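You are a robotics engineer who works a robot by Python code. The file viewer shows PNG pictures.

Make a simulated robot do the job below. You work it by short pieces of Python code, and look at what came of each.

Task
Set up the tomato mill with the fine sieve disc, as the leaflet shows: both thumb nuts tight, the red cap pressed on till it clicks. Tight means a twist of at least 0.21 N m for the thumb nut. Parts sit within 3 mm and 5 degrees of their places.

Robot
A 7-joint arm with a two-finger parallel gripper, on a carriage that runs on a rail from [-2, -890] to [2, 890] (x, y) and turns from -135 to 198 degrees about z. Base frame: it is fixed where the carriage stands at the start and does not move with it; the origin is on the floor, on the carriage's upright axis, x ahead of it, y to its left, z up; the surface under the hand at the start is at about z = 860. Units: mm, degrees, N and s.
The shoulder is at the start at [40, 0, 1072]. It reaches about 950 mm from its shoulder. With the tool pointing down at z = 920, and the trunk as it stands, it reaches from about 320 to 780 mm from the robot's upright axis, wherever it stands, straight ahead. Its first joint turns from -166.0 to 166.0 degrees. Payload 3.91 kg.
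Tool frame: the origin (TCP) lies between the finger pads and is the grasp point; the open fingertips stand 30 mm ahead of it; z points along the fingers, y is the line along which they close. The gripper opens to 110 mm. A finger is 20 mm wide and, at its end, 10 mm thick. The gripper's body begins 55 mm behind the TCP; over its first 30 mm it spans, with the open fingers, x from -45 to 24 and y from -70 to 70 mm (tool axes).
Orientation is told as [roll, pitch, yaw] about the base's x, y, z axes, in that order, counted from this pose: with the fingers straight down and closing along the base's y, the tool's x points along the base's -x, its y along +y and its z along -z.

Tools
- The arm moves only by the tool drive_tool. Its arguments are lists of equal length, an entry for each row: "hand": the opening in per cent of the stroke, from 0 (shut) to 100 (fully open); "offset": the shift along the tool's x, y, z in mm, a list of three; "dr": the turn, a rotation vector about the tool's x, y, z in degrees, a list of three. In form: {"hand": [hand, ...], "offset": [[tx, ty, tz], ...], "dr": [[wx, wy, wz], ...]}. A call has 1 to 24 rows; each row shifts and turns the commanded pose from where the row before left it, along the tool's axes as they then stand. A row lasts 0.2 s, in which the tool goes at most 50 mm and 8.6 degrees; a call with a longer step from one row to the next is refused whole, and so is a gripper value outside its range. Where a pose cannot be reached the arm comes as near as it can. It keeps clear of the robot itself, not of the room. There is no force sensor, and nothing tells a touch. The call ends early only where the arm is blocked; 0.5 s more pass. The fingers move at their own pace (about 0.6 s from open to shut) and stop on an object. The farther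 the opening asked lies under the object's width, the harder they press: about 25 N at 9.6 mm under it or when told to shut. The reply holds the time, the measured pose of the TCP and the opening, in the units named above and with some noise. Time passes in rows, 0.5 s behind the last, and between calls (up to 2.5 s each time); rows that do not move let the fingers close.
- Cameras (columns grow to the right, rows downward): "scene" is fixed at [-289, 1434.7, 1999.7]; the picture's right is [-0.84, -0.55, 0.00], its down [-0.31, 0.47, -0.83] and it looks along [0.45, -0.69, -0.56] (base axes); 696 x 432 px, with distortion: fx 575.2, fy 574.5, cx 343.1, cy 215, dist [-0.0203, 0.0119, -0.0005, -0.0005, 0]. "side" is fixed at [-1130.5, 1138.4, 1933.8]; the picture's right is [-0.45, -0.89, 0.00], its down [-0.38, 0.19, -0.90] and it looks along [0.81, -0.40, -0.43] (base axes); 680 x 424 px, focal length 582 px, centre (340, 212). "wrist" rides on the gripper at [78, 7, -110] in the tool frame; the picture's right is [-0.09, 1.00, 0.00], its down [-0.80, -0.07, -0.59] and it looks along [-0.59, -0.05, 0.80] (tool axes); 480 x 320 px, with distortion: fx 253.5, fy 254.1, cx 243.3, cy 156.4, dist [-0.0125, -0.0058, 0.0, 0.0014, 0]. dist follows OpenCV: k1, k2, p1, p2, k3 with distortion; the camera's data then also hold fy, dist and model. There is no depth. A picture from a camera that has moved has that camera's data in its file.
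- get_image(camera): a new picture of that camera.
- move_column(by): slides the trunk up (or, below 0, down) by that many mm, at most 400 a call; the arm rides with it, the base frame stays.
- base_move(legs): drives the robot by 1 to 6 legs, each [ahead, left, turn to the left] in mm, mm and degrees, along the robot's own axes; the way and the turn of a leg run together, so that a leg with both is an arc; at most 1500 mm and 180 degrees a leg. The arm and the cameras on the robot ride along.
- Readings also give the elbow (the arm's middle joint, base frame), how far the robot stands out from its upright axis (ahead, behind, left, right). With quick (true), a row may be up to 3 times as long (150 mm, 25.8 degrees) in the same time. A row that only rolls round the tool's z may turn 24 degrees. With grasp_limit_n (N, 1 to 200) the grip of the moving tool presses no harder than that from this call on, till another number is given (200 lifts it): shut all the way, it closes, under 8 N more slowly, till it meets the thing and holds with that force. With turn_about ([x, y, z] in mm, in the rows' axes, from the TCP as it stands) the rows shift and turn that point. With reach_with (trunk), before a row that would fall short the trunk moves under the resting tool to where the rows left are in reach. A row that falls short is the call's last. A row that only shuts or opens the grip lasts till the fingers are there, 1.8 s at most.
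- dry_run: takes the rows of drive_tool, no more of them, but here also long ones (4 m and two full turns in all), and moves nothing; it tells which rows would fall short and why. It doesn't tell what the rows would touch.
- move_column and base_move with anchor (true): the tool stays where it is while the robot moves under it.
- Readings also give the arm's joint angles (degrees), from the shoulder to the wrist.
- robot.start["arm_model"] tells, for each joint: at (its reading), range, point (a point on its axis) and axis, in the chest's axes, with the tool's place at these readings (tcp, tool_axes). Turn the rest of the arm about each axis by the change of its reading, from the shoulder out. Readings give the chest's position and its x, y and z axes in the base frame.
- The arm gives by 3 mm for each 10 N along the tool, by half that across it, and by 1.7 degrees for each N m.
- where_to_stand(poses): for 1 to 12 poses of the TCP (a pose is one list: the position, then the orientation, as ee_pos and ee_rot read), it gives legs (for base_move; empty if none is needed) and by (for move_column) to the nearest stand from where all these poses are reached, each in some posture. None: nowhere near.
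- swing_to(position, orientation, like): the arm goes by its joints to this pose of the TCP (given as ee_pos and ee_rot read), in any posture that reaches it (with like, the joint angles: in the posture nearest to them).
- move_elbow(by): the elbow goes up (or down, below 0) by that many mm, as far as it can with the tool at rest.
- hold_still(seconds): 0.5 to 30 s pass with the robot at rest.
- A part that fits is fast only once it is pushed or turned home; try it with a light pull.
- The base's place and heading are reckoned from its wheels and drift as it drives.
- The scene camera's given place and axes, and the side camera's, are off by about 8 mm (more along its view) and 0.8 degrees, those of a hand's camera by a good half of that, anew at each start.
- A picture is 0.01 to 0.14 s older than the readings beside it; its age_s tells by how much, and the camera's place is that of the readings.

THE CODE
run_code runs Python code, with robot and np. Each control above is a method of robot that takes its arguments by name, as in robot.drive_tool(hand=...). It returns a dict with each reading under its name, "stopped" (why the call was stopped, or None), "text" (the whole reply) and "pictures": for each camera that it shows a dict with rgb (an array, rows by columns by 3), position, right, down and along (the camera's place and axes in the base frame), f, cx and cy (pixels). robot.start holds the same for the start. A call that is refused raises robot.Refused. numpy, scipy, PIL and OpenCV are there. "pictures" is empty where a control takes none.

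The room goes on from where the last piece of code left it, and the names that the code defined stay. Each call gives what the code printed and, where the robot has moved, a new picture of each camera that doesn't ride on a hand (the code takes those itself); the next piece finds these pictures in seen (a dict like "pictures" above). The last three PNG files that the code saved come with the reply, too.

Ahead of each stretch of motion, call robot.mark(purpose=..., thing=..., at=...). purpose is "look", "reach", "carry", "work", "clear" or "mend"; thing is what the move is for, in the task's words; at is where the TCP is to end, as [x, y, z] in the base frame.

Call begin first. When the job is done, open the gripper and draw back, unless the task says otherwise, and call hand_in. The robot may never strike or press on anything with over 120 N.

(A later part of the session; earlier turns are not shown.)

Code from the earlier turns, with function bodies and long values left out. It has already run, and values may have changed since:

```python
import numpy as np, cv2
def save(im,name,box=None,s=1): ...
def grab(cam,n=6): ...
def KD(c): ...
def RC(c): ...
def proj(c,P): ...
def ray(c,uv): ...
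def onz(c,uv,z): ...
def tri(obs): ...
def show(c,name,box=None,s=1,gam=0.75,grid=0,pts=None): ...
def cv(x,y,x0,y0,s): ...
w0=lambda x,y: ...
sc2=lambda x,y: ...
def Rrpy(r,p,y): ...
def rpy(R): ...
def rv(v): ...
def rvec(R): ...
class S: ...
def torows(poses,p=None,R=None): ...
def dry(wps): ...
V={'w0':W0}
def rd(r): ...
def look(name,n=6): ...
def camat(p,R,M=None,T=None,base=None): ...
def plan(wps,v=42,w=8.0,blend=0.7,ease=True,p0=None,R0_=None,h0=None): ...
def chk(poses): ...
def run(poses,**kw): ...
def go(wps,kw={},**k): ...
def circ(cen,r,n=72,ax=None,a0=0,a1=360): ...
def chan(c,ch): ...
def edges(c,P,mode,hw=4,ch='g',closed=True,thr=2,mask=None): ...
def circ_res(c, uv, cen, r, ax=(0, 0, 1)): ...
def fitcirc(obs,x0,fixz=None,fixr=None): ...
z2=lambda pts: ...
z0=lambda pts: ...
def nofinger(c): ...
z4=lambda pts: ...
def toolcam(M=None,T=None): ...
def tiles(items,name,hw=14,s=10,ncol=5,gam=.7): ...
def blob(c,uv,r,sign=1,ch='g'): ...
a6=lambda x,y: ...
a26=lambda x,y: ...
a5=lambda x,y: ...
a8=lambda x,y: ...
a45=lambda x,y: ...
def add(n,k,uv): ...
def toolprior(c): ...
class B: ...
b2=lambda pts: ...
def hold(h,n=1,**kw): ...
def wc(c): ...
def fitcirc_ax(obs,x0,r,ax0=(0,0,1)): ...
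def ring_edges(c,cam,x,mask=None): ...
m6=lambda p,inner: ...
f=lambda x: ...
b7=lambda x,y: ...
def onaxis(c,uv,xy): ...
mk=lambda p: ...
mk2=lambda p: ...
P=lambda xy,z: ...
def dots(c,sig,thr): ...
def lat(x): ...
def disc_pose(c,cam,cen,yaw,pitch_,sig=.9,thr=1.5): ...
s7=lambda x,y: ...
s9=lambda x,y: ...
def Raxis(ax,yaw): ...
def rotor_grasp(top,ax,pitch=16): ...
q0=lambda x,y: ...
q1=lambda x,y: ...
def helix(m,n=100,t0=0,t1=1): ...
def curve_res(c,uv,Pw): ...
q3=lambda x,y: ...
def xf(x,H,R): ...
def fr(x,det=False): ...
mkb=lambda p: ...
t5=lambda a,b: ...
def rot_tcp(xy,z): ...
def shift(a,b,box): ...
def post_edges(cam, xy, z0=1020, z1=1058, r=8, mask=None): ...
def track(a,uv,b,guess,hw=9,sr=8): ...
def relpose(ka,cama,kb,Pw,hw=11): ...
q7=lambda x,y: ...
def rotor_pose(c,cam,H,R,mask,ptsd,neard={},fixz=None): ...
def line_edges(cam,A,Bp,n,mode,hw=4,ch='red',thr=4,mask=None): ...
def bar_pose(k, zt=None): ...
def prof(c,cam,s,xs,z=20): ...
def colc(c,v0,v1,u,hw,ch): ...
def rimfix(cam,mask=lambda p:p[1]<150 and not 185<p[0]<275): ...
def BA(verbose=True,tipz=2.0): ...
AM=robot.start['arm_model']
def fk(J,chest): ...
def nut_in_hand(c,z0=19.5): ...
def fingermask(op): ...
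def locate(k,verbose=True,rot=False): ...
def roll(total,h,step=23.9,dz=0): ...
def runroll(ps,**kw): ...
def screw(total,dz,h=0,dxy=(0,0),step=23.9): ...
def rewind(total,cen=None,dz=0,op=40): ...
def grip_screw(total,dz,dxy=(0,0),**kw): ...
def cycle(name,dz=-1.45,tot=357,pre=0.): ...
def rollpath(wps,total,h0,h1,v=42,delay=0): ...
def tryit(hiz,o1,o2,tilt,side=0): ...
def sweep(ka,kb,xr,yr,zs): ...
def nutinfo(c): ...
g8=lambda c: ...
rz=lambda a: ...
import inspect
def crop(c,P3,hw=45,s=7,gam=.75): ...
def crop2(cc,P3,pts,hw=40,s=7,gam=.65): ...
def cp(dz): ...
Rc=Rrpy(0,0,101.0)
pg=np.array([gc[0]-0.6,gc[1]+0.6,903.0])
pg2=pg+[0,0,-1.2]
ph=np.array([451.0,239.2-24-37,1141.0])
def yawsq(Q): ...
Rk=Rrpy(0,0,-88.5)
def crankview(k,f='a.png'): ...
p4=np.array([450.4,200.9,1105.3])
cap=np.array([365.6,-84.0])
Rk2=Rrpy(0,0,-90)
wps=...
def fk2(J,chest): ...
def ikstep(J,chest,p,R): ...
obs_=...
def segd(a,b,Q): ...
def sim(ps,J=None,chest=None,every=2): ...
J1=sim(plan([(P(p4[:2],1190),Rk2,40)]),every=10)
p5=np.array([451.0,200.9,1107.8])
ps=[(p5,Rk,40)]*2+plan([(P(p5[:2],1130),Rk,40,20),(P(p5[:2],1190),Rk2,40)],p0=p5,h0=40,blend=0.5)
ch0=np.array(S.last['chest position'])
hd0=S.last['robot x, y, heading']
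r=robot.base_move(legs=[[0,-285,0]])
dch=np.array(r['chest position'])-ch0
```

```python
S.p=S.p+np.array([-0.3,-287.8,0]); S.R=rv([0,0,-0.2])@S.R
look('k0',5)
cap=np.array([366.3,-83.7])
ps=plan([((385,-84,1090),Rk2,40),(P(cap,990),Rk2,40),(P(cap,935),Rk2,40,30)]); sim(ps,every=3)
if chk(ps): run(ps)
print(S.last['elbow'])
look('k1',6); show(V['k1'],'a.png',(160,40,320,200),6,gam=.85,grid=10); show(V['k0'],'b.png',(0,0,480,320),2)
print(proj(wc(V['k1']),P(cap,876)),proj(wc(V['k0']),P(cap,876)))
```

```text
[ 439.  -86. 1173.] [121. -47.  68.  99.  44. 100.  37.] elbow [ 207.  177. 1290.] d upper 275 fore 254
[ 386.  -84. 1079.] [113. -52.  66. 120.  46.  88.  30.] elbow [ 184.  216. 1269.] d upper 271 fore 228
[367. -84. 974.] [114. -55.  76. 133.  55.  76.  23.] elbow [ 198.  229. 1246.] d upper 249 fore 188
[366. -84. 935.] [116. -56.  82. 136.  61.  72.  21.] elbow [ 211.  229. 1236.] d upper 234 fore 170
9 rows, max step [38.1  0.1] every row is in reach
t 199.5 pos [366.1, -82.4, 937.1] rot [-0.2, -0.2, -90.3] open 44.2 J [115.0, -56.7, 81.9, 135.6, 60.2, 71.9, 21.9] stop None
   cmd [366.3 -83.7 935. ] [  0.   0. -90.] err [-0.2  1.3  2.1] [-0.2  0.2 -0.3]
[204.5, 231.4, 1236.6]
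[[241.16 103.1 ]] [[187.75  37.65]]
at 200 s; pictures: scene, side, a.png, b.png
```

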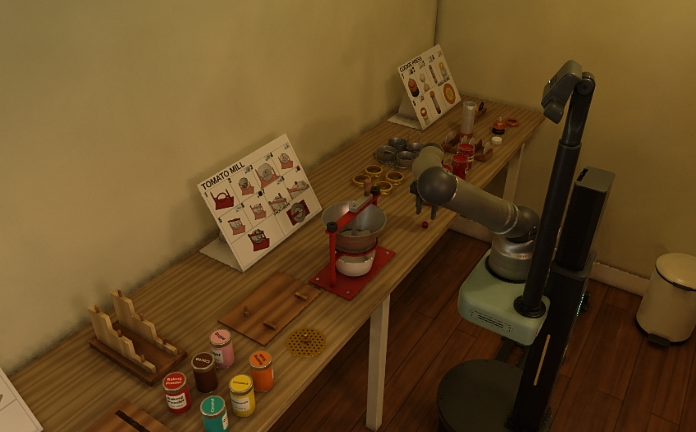

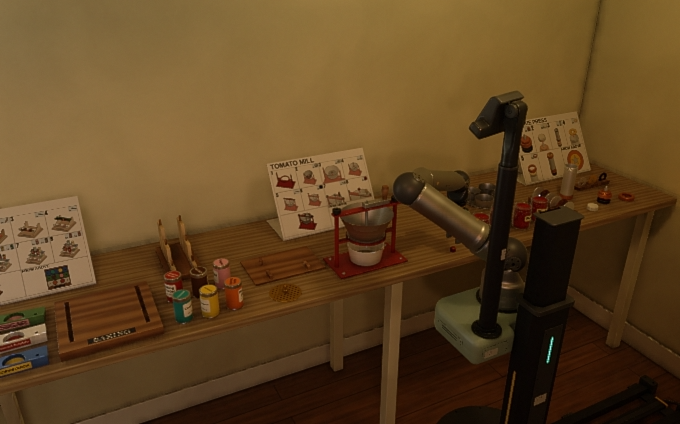

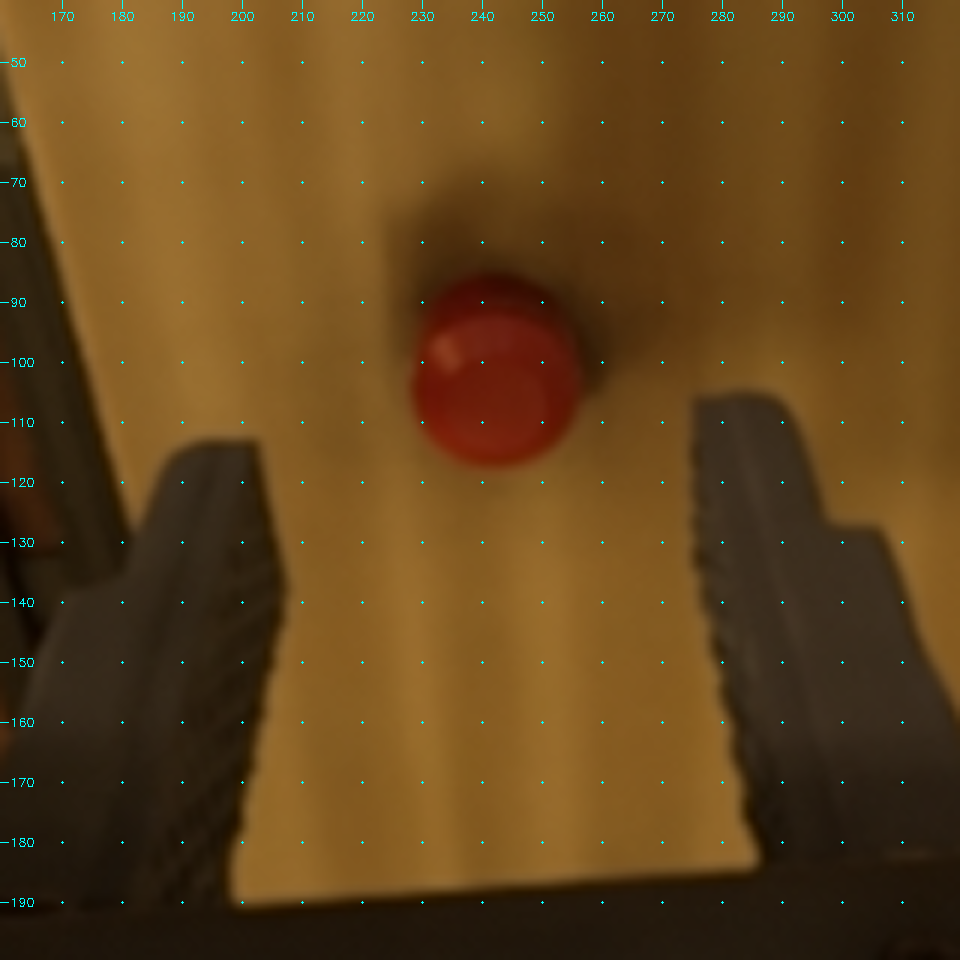

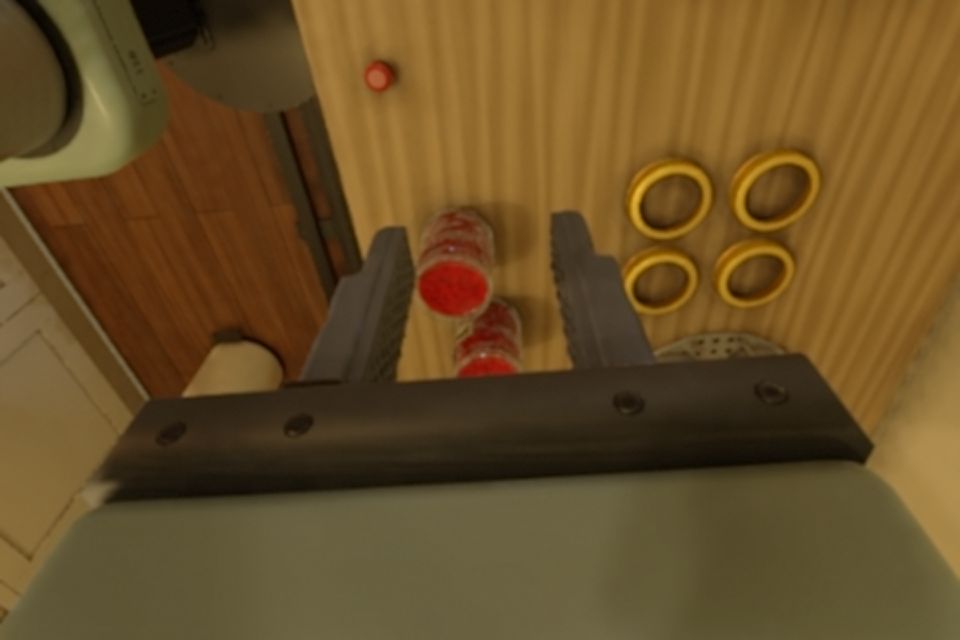

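```python
ck=wc(V['k1']); ck0=wc(V['k0'])
print(tri([(ck,(242.5,106.5)),(ck0,(188.5,38.3))]))
def capsil(cam,x,r,h1,r2,h2,n=60):
    Q=np.vstack([circ([x[0],x[1],x[2]],r,n),circ([x[0],x[1],x[2]+h1],r,n),circ([x[0],x[1],x[2]+h2],r2,n)])
    return cv2.convexHull(proj(cam,Q).astype(np.float32)).reshape(-1,2)
def redmask_contour(c,uv,hw=22,up=8):
    im=c['rgbf']; u0,v0=int(uv[0]-hw),max(int(uv[1]-hw),0)
    g=im[v0:v0+2*hw,u0:u0+2*hw]; g=cv2.resize(g,None,fx=up,fy=up,interpolation=cv2.INTER_CUBIC)
    q=g[...,1]/(g[...,0]+3)
    lo=np.percentile(q,3); hi=np.median(np.r_[q[0],q[-1],q[:,0],q[:,-1]])
    m=(q<(lo+hi)/2).astype(np.uint8); cs,_=cv2.findContours(m,cv2.RETR_EXTERNAL,cv2.CHAIN_APPROX_NONE); cc=max(cs,key=len).reshape(-1,2)
    return (cc[::6]+.5)/up-.5+[u0,v0]
e1=redmask_contour(V['k1'],(242,101)); show(V['k1'],'a.png',(220,78,266,124),20,gam=.7,grid=5,pts=e1)
for z in(861,863):
    a=onz(ck,(241.5,85.2),z); print('front bottom',a)
for z in (870,873,876): print(z,onz(ck,(228.3,104),z),onz(ck,(256.5,102.5),z),onz(ck,(241.5,92),z),onz(ck,(242.5,117.3),z))
print(toolprior(V['k1'])[0])
```

```text
(array([367.69, -84.3 , 880.14]), [array([ 0.6, -0.5]), array([-0.3,  0.2])])
front bottom [367.33 -75.55 861.  ]
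front bottom [367.42 -74.79 863.  ]
870 [355.88 -86.17 870.  ] [377.93 -87.15 870.  ] [367.18 -77.44 870.  ] [365.76 -98.85 870.  ]
873 [356.2 -84.8 873. ] [377.9  -85.77 873.  ] [367.33 -76.22 873.  ] [365.92 -97.28 873.  ]
876 [356.53 -83.44 876.  ] [377.87 -84.39 876.  ] [367.47 -74.99 876.  ] [366.09 -95.71 876.  ]
[365.87 -82.09 936.41]
at 200 s; pictures: a.png
```

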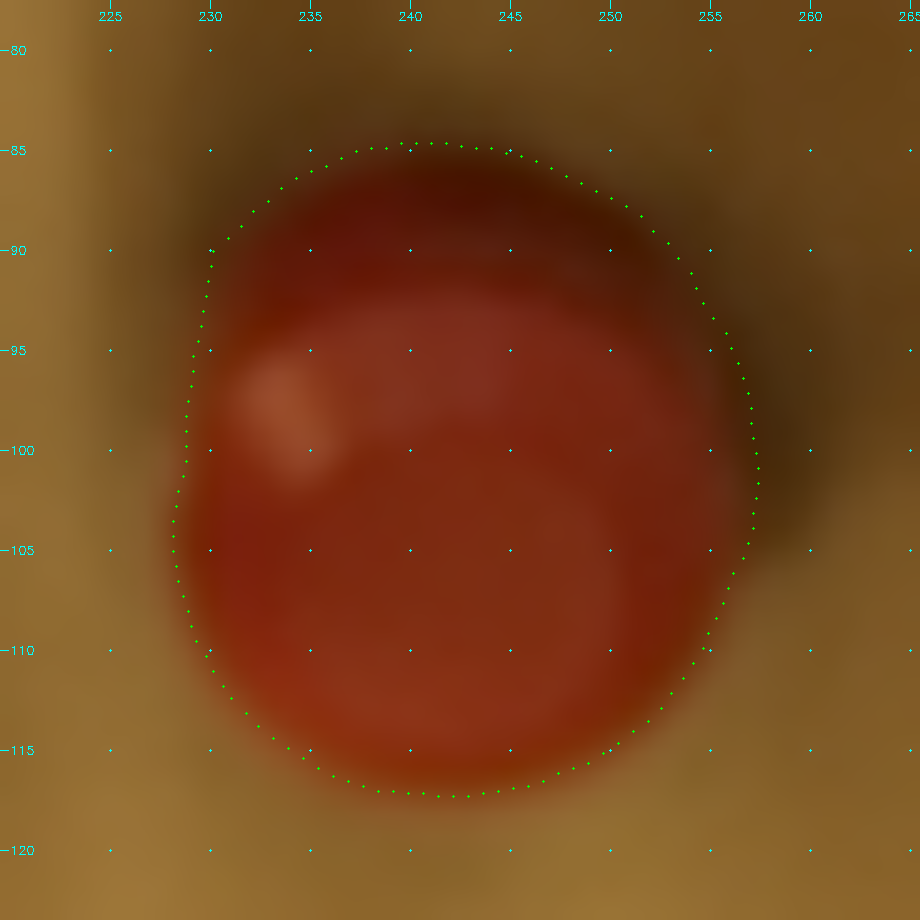

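```python
pc=np.array([367.4,-87.3,892.0])
ps=plan([(P(pc[:2],910),Rk2,36,22),(pc,Rk2,33,10)],blend=0.5)
if chk(ps): run(ps)
look('k2',6); show(V['k2'],'a.png',(190,80,295,170),9,gam=.75,grid=10)
ck=wc(V['k2']); print(toolprior(V['k2'])[0]); print(proj(ck,[[367,-85.8,879],[367,-75,861],[367,-75,875],[367,-96.6,875]]))
```

```text
4 rows, max step [15.4  0. ] every row is in reach
t 200.7 pos [367.5, -85.6, 892.8] rot [-0.4, -0.1, -90.5] open 36.4 J [119.0, -58.4, 89.8, 137.3, 66.9, 67.6, 18.4] stop None
   cmd [367.4 -87.3 892. ] [  0.   0. -90.] err [0.1 1.7 0.8] [-0.1  0.4 -0.5]
[367.11 -85.66 892.55]
[[239.56 134.12]
 [238.06 104.76]
 [237.63 114.97]
 [241.51 145.23]]
at 201 s; pictures: scene, side, a.png
```

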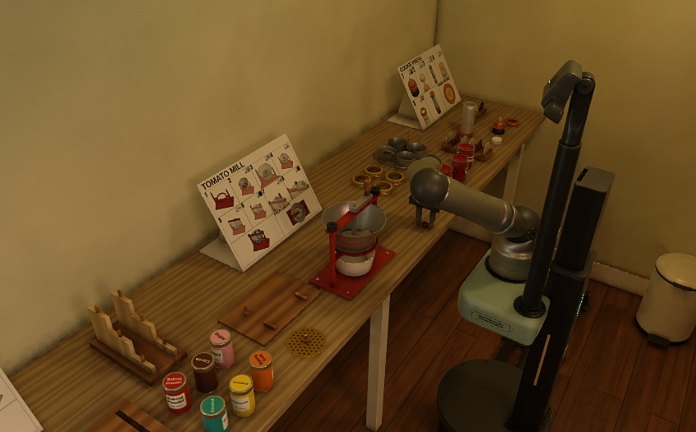

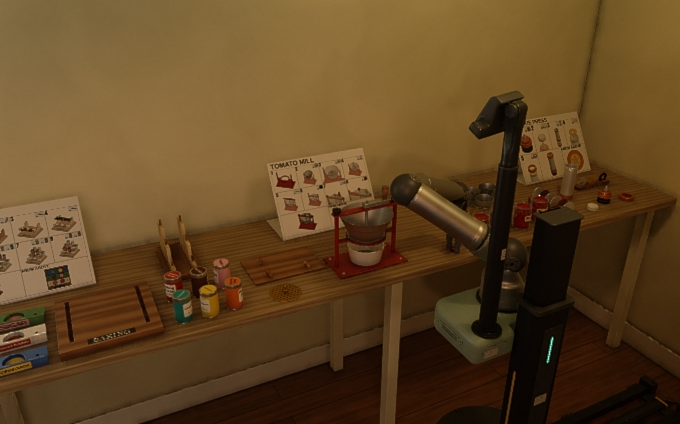

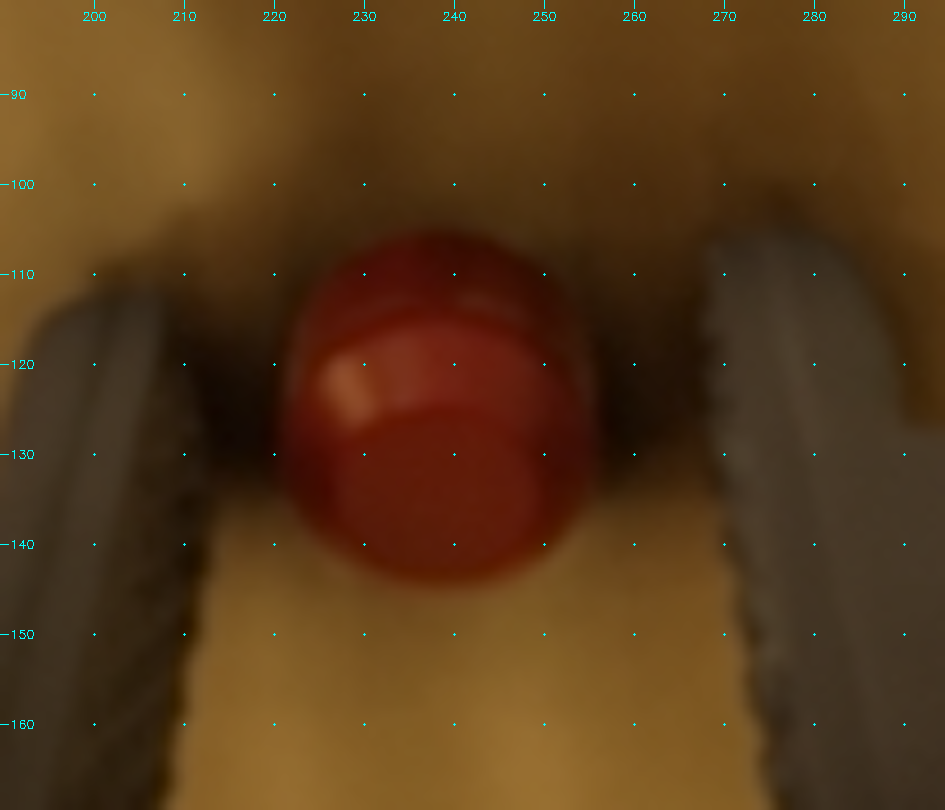

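```python
pcap=np.array([450.8,238.8,1140.0])
wps=[(P(pc[:2],915),Rk2,0,22),((372,-80,1060),Rk2,0),((405,30,1185),Rk2,0),((448,200,1198),Rk2,0),((450.8,238.8,1190),Rk2,0,30),(pcap,Rk2,0,22)]
ps=plan(wps,h0=0); sim(ps,every=3); print([(p.round()) for p,_,_ in ps if 100<p[1]])
ok=chk(ps)
if ok:
    run([(pc,Rk2,0)]*3)
    look('k3',5); print(S.last['opening'])
    if 17<S.last['opening']<24:
        robot.mark(purpose='carry',thing='red cap',at=[450.8,238.8,1122.0])
        run(ps); look('k4',6); show(V['k4'],'a.png',(0,0,480,320),2.6); locate('k4')
    show(V['k3'],'b.png',(190,80,295,170),9,gam=.75,grid=10)
```

```text
[367. -87. 905.] [119. -58.  88. 137.  65.  68.  18.] elbow [ 227.  225. 1228.] d upper 219 fore 155
[ 370.  -82. 1010.] [112. -54.  72. 129.  51.  80.  26.] elbow [ 187.  227. 1256.] d upper 261 fore 203
[ 386.  -33. 1113.] [106. -54.  62. 116.  45.  95.  37.] elbow [ 152.  238. 1263.] d upper 286 fore 234
[ 411.   55. 1185.] [102. -55.  60. 101.  48. 107.  50.] elbow [ 135.  248. 1258.] d upper 294 fore 248
[ 440.  172. 1195.] [101. -59.  64.  87.  57. 114.  67.] elbow [ 133.  267. 1235.] d upper 284 fore 239
[ 451.  238. 1170.] [100. -62.  67.  82.  63. 114.  76.] elbow [ 130.  282. 1212.] d upper 276 fore 227
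[ 451.  239. 1140.] [ 99. -65.  68.  87.  64. 112.  75.] elbow [ 125.  292. 1197.] d upper 275 fore 204
[array([ 431.,  132., 1193.]), array([ 440.,  172., 1195.]), array([ 447.,  206., 1195.]), array([ 450.,  230., 1186.]), array([ 451.,  238., 1170.]), array([ 451.,  239., 1152.]), array([ 451.,  239., 1140.])]
18 rows, max step [40.7  0. ] every row is in reach
t 201.7 pos [367.5, -85.6, 892.9] rot [-0.4, -0.2, -90.5] open 21.1 J [119.0, -58.4, 89.8, 137.3, 66.9, 67.5, 18.4] stop None
   cmd [367.4 -87.3 892. ] [  0.   0. -90.] err [0.1 1.7 0.9] [-0.2  0.4 -0.5]
21.1
t 205.7 pos [452.6, 240.0, 1138.9] rot [-0.4, -0.1, -90.5] open 21.1 J [93.8, -48.6, 84.4, 86.0, 48.7, 97.1, 85.5] stop None
   cmd [ 450.8  238.8 1140. ] [  0.   0. -90.] err [ 1.8  1.2 -1.1] [-0.1  0.4 -0.5]
k4 vision [ 452.55  240.91 1139.02] sd [0.17 0.2  0.12] rot [ -0.4   -0.02 -90.4 ] | reading [ 451.41  240.04 1139.36] | cmd [ 450.8  238.8 1140. ] n 114 []
at 206 s; pictures: scene, side, a.png, b.png
```

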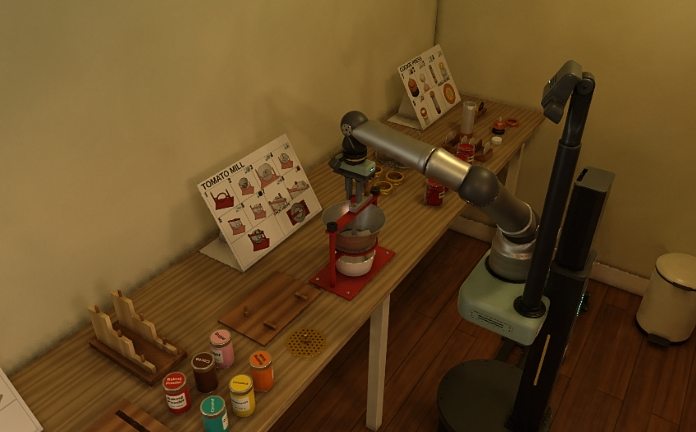

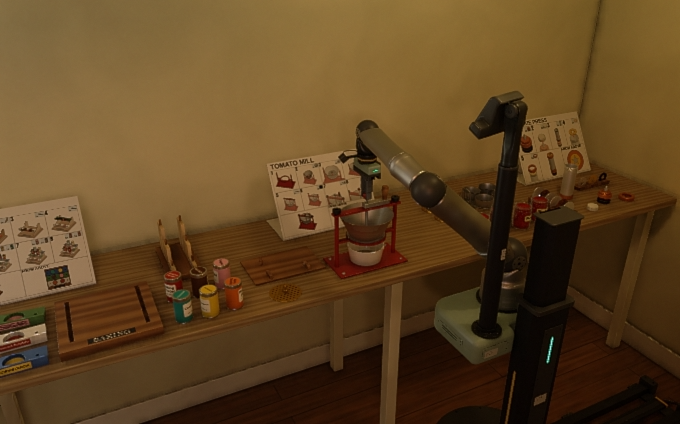

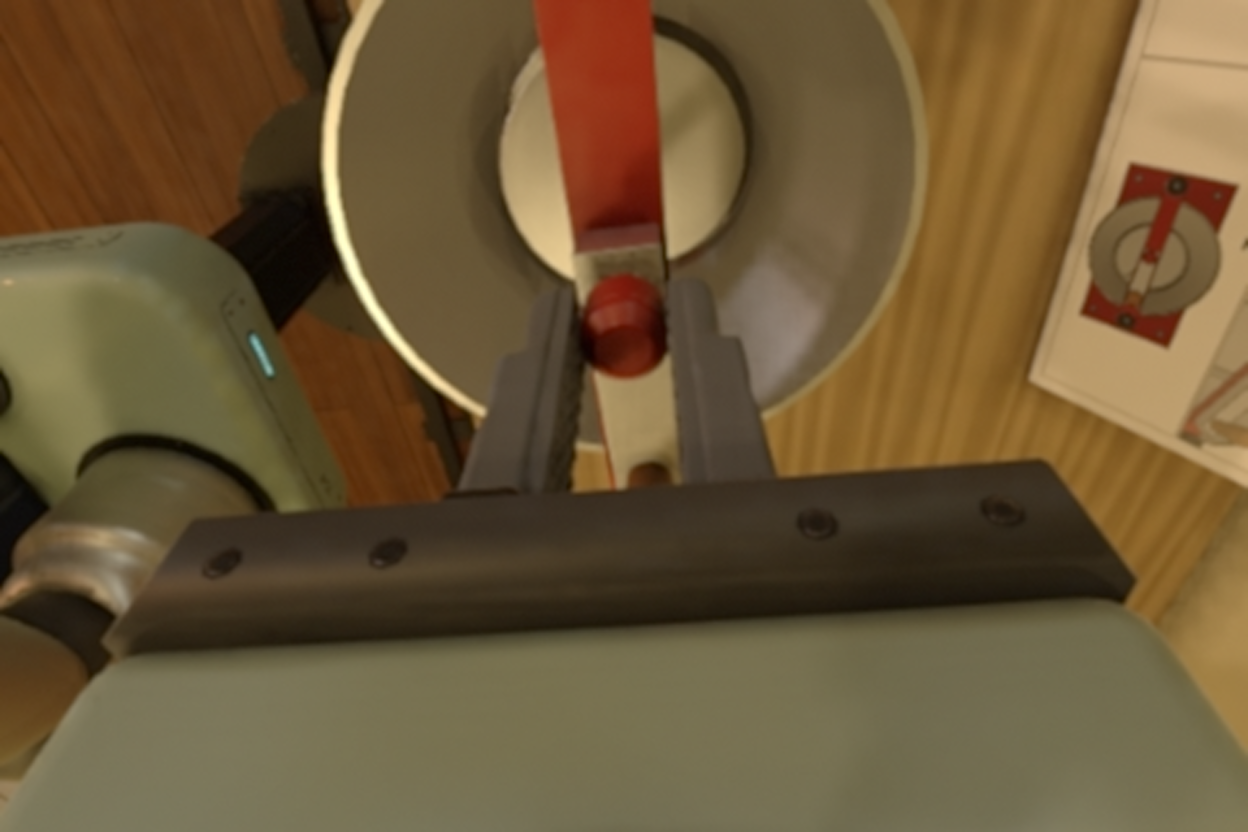

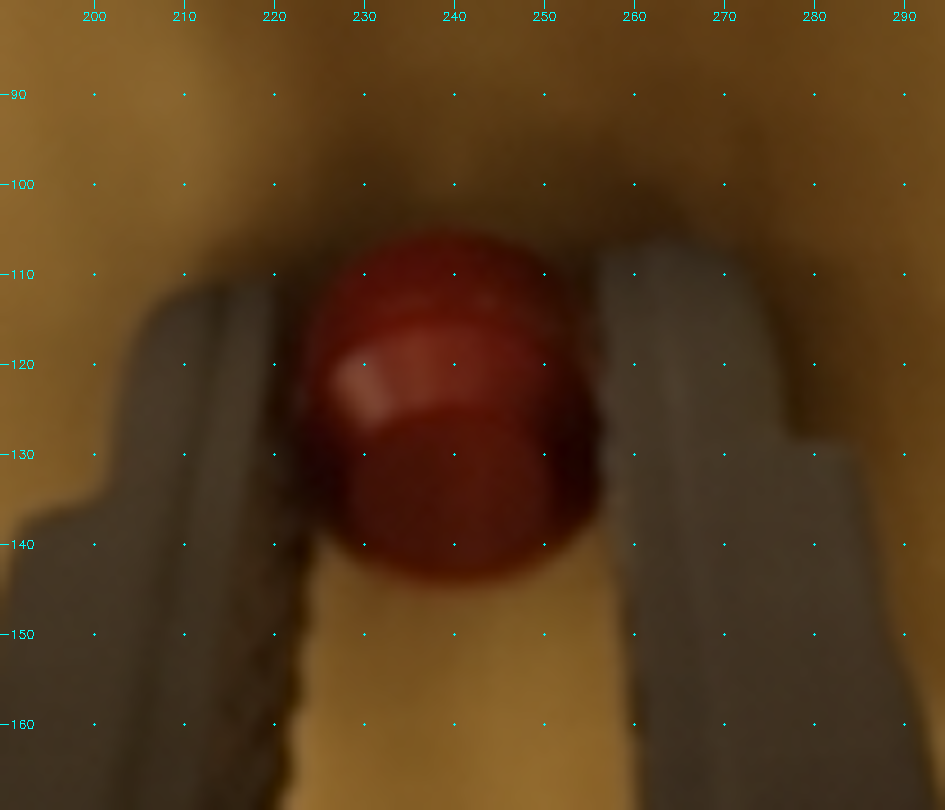

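```python
show(V['k4'],'a.png',(212,78,268,150),14,gam=.8,grid=5)
show(V['c8'],'b.png',(210,10,258,56),20,gam=1.0,grid=5)
p,R=V['k4']['loc']; ck=camat(p,R,B.M,B.T,V['k4'])
p8,R8=V['c8']['loc']; c8=camat(p8,R8,B.M,B.T,V['c8'])
print(proj(c8,[[451,238.8,1089],[451,238.8,1099.7]]))
```

```text
[[234.3   37.32]
 [233.92  40.37]]
at 206 s; pictures: a.png, b.png
```

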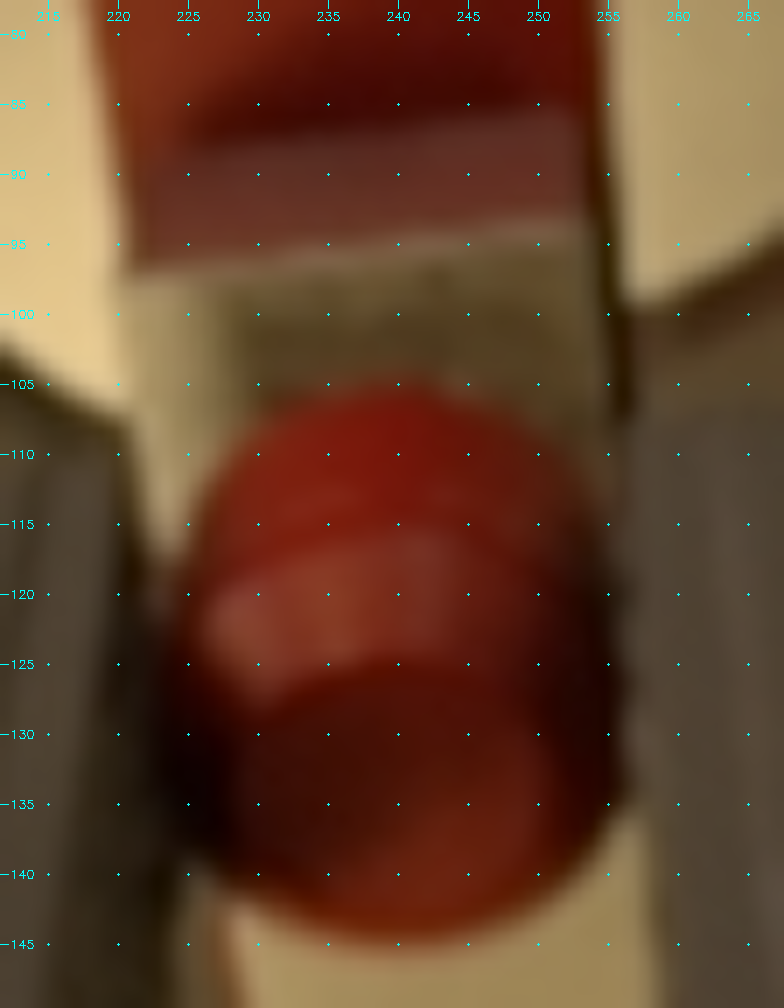

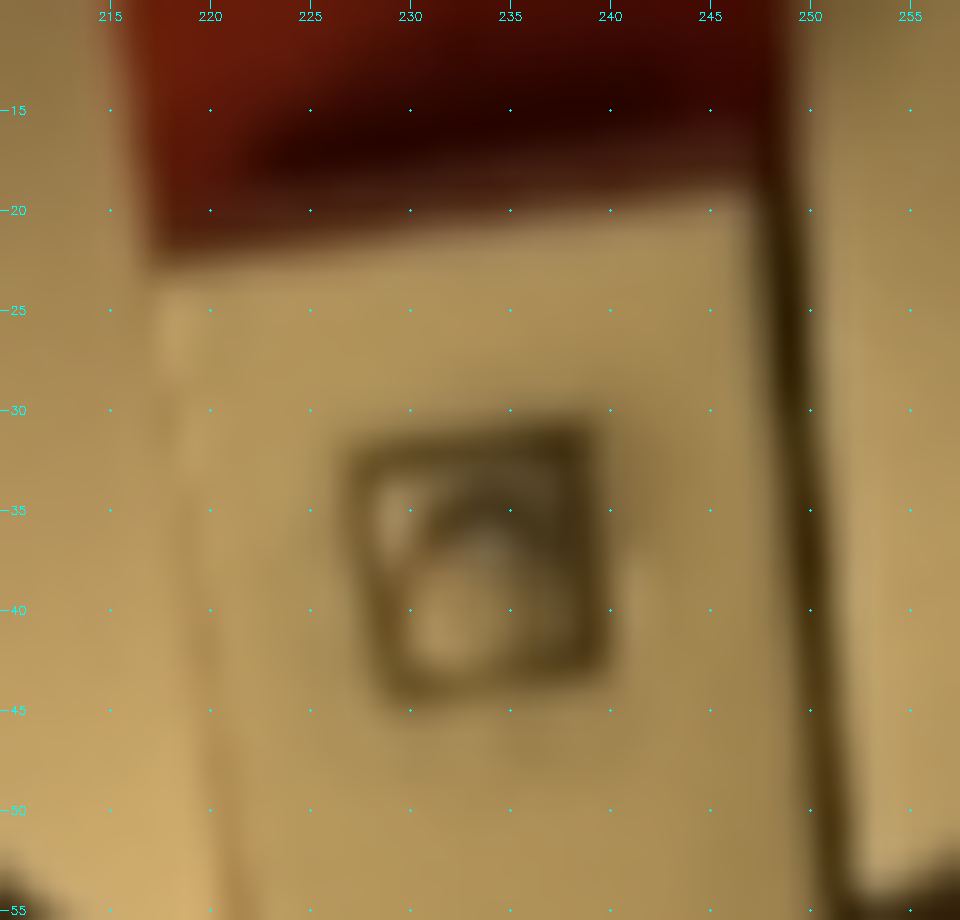

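```python
eL=tri([(c8,(216.7,23.0)),(ck,(219.6,97.3))]); eR=tri([(c8,(247.1,19.0)),(ck,(253.6,93.0))]); print(eL,eR)
zc=(eL[0][2]+eR[0][2])/2
for z in (zc,1089):
    Hh=onz(c8,[(226.4,31.6),(239.2,30.3),(240.2,43.4),(228.2,44.9)],z); print(z,'hole',Hh.mean(0),'end k4',onz(ck,[(219.6,97.3),(253.6,93)],z).mean(0),'end c8',onz(c8,[(216.7,23),(247.1,19)],z).mean(0))
print('tip',onz(c8,(233.2,40.2),1099.7))
# cap in hand
zb=p[2]-31.5
print('front bottom',onz(ck,(239.3,104.8),zb),'shoulder front',onz(ck,(239,115.3),zb+14),'far',onz(ck,(240.8,145.2),zb+14),'L',onz(ck,(222.8,131),zb+14),'R',onz(ck,(256.8,128.5),zb+14),'top',onz(ck,(239.8,134.2),zb+18))
print('tool axis at cap',p+R@np.array([0,0,25.]))
Q=[circ([452.3,240.8,zb],10.7,40),circ([452.3,240.8,zb+14],10.7,40),circ([452.3,240.8,zb+18],7,30)]
show(V['k4'],'a.png',(212,78,268,150),14,gam=.7,pts=proj(ck,np.vstack(Q)))
```

```text
(array([ 438.9 ,  250.62, 1090.53]), [array([0.2, 0. ]), array([-0.2,  0. ])]) (array([ 462.57,  250.93, 1089.57]), [array([ 0.3, -0. ]), array([-0.3,  0. ])])
1090.0515973961035 hole [ 450.39  238.84 1090.05] end k4 [ 450.89  250.76 1090.05] end c8 [ 450.51  250.78 1090.05]
1089 hole [ 450.33  238.63 1089.  ] end k4 [ 450.82  250.32 1089.  ] end c8 [ 450.45  250.63 1089.  ]
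tip [ 450.47  238.97 1099.7 ]
front bottom [ 453.19  251.47 1107.52] shoulder front [ 453.2   251.29 1121.52] far [ 451.98  230.05 1121.52] L [ 442.06  241.63 1121.52] R [ 463.04  241.29 1121.52] top [ 452.56  240.72 1125.52]
tool axis at cap [ 452.37  240.9  1114.02]
at 206 s; pictures: a.png
```

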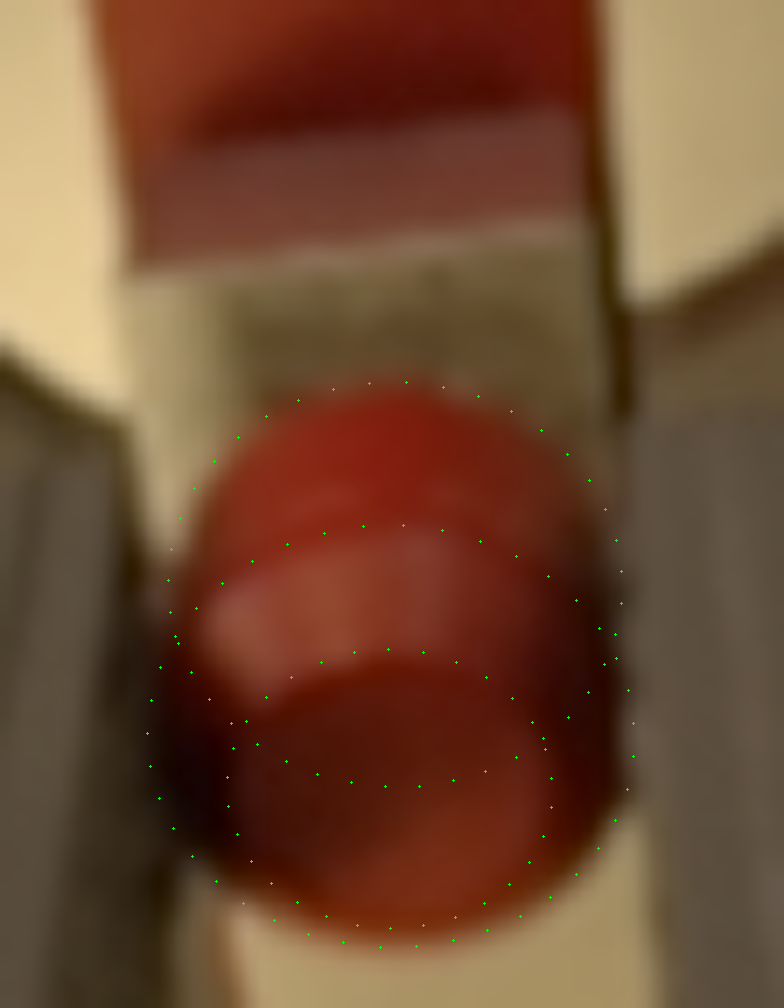

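```python
pk=np.array([449.0,236.9,1135.0])
run(plan([(pk+[0,0,2],Rk2,0,3),(pk,Rk2,0,3)],blend=0.3))
p4_,R4_=V['k4']['loc']; capT=R4_.T@(np.array([452.55,240.8,p4_[2]-31.5])-p4_); print(capT)
def capview(k,loaded=False):
    c=look(k,6); c['loaded']=loaded; p,R=locate(k); cam=camat(p,R,B.M,B.T,c); b=p+R@capT; print('cap bottom (if not slipped)',b)
    Q=[circ(b,10.7,24),circ(b+[0,0,14],10.7,24),circ(b+[0,0,18],7,16),[[439.05,250.6,1090],[462.75,250.9,1090]]]
    show(c,'a.png',(212,82,268,154),14,gam=.7,pts=proj(cam,np.vstack(Q)),grid=10); return cam
cam=capview('k5')
```

```text
t 206.5 pos [451.6, 238.3, 1134.6] rot [-0.4, -0.1, -90.5] open 21.1 J [93.2, -48.7, 84.2, 87.2, 48.7, 96.5, 85.1] stop None
   cmd [ 449.   236.9 1135. ] [  0.   0. -90.] err [ 2.6  1.4 -0.4] [-0.1  0.4 -0.5]
[-0.1   0.22 31.5 ]
k5 vision [ 450.14  239.08 1134.73] sd [0.17 0.2  0.11] rot [ -0.44   0.01 -90.39] | reading [ 450.09  238.15 1134.67] | cmd [ 449.   236.9 1135. ] n 114 []
cap bottom (if not slipped) [ 450.12  238.98 1103.23]
at 207 s; pictures: scene, side, a.png
```

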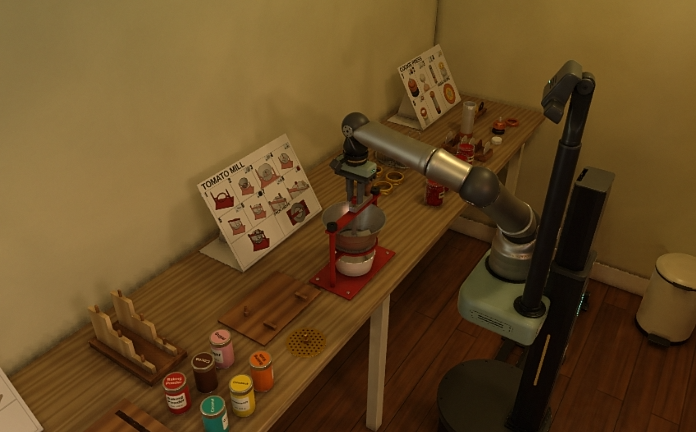

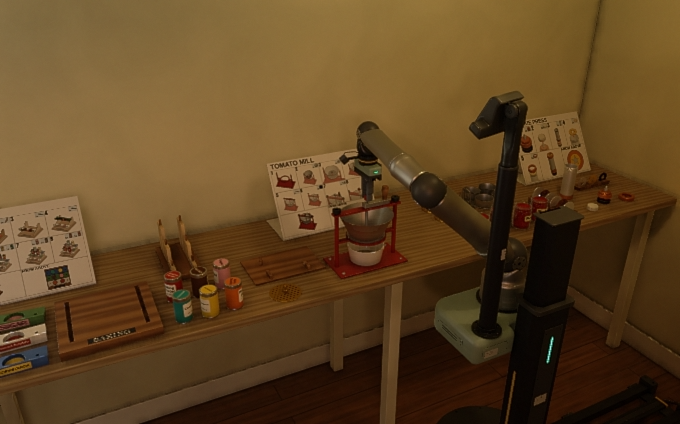

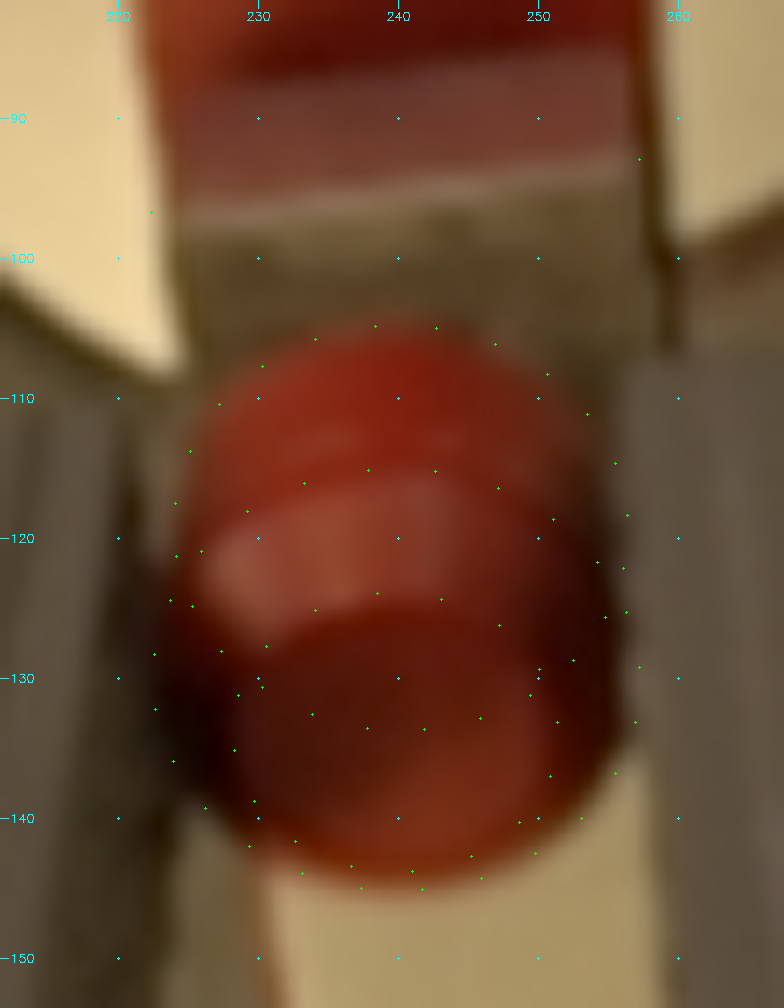

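```python
pk2=np.array([449.5,236.8,1123.0])
run(plan([(P(pk2[:2],1132.5),Rk2,0,2.5),(pk2,Rk2,0,2.5)],blend=0.3))
cam=capview('k6',True)
```

```text
t 208.0 pos [451.8, 238.6, 1124.6] rot [-0.3, -0.1, -90.5] open 21.1 J [93.2, -49.3, 84.8, 88.3, 49.2, 95.3, 84.7] stop None
   cmd [ 449.5  236.8 1123. ] [  0.   0. -90.] err [2.3 1.8 1.6] [-0.1  0.3 -0.5]
k6 vision [ 451.62  239.5  1124.58] sd [0.16 0.18 0.1 ] rot [ -0.31   0.03 -90.44] | reading [ 451.16  238.63 1124.31] | cmd [ 449.5  236.8 1123. ] n 115 []
cap bottom (if not slipped) [ 451.67  239.42 1093.08]
at 208 s; pictures: scene, side, a.png
```

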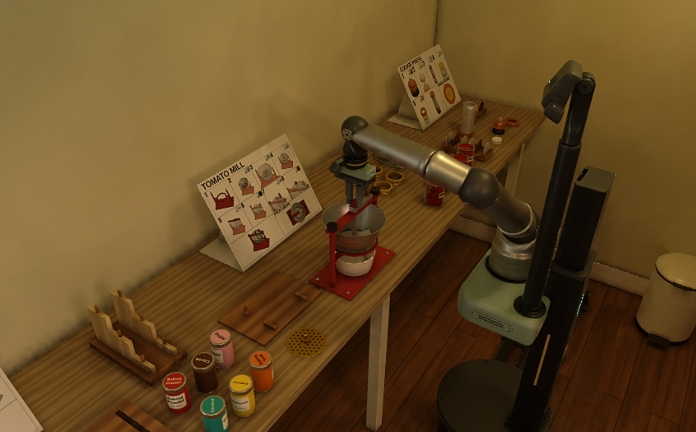

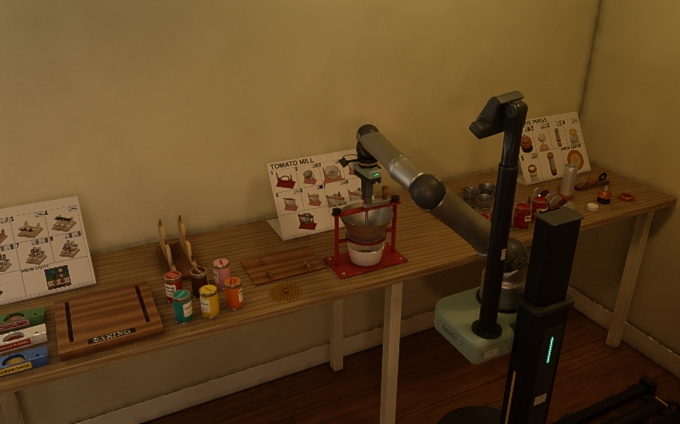

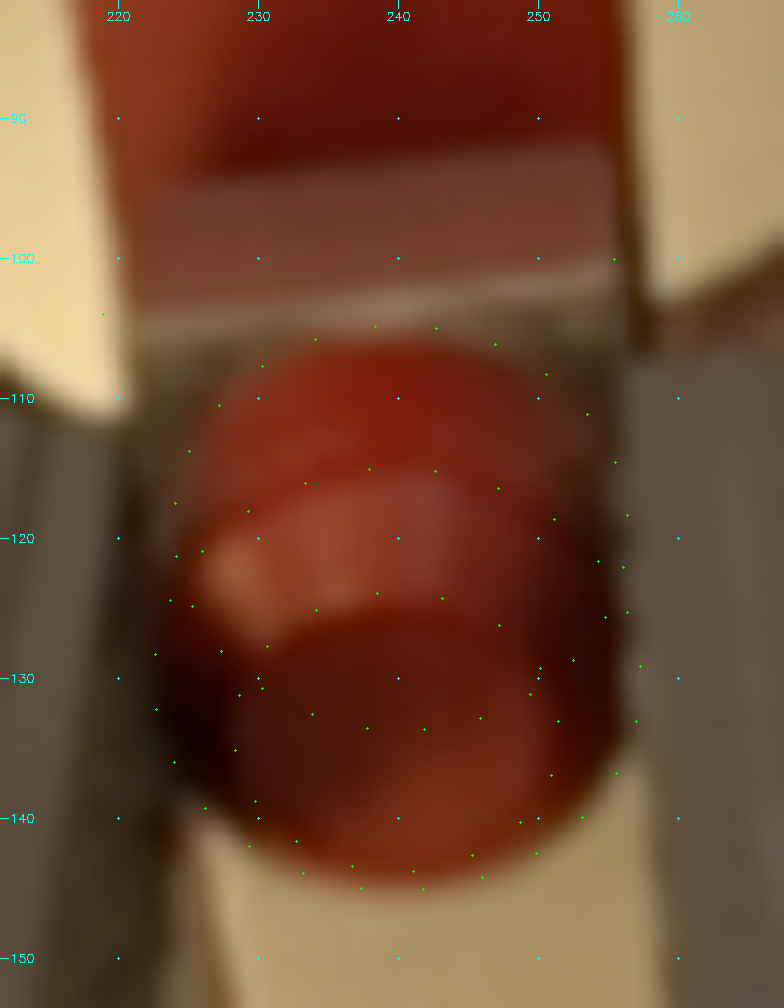

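```python
robot.mark(purpose='work',thing='red cap',at=[450.8,238.8,1121.5])
pk3=np.array([447.6,235.8,1118.0])
run([(pk2+(pk3-pk2)*t,Rk2,0) for t in (.33,.67,1)])
cam=capview('k7',True)
```

```text
t 208.6 pos [450.1, 237.7, 1123.5] rot [0.1, 0.1, -90.3] open 21.1 J [92.7, -49.3, 84.5, 89.0, 49.3, 94.8, 84.5] stop None
   cmd [ 447.6  235.8 1118. ] [  0.   0. -90.] err [2.5 1.9 5.5] [ 0.1 -0.1 -0.3]
k7 vision [ 450.    238.54 1123.51] sd [0.16 0.18 0.1 ] rot [  0.05   0.24 -90.26] | reading [ 449.8   237.68 1123.79] | cmd [ 447.6  235.8 1118. ] n 115 []
cap bottom (if not slipped) [ 450.25  238.58 1092.01]
at 209 s; pictures: scene, side, a.png
```

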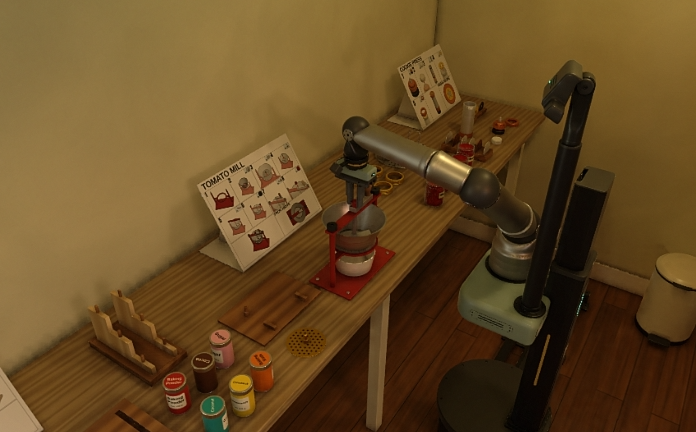

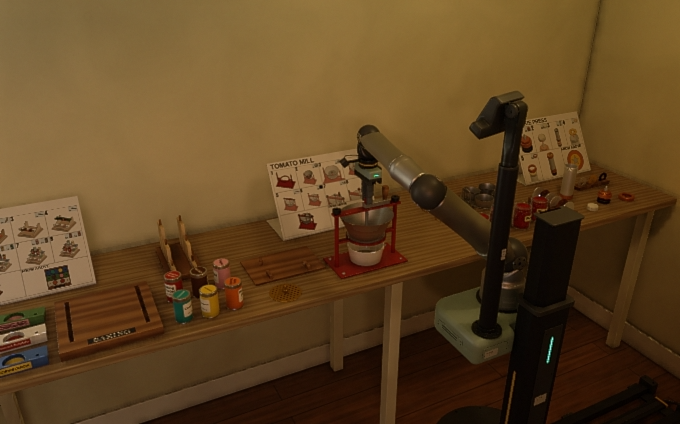

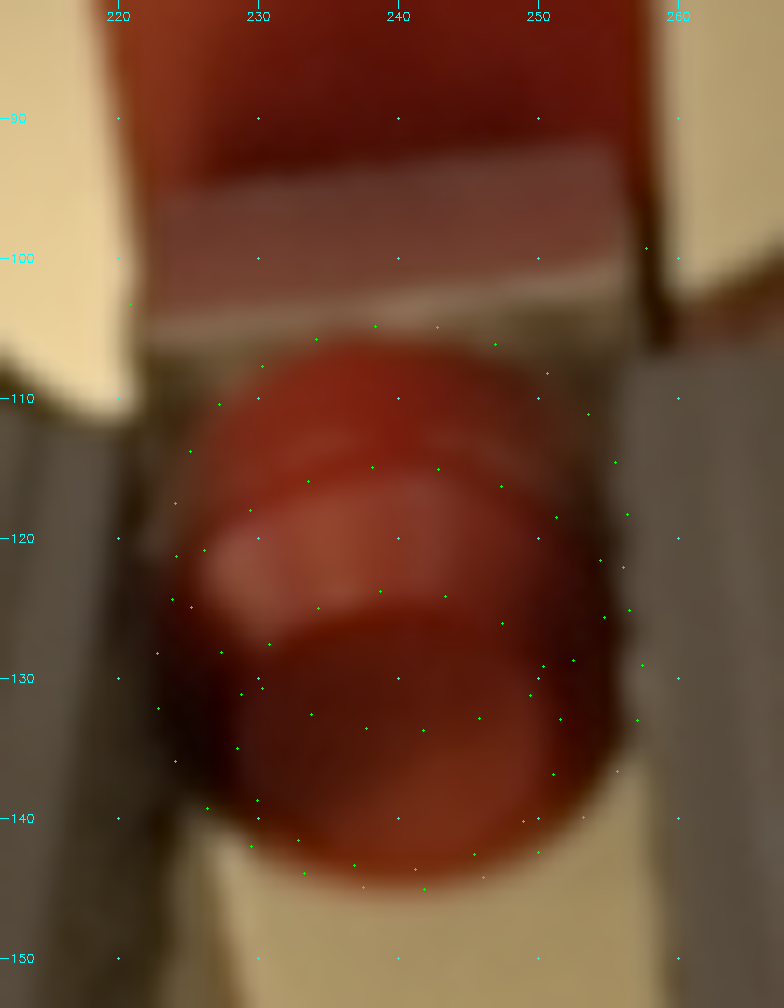

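```python
pk4=np.array([447.3,235.4,1113.0])
run([(pk3+(pk4-pk3)*t,Rk2,0) for t in (.33,.67,1)])
cam=capview('k8',True)
```

```text
t 209.5 pos [450.3, 237.5, 1120.3] rot [0.2, 0.1, -90.2] open 21.1 J [92.5, -49.4, 84.5, 89.6, 49.4, 94.3, 84.1] stop None
   cmd [ 447.3  235.4 1113. ] [  0.   0. -90.] err [3.  2.1 7.3] [ 0.1 -0.2 -0.2]
k8 vision [ 450.    237.9  1120.37] sd [0.15 0.18 0.1 ] rot [  0.11   0.19 -90.18] | reading [ 449.82  237.98 1119.91] | cmd [ 447.3  235.4 1113. ] n 115 []
cap bottom (if not slipped) [ 450.29  237.91 1088.87]
at 210 s; pictures: scene, side, a.png
```

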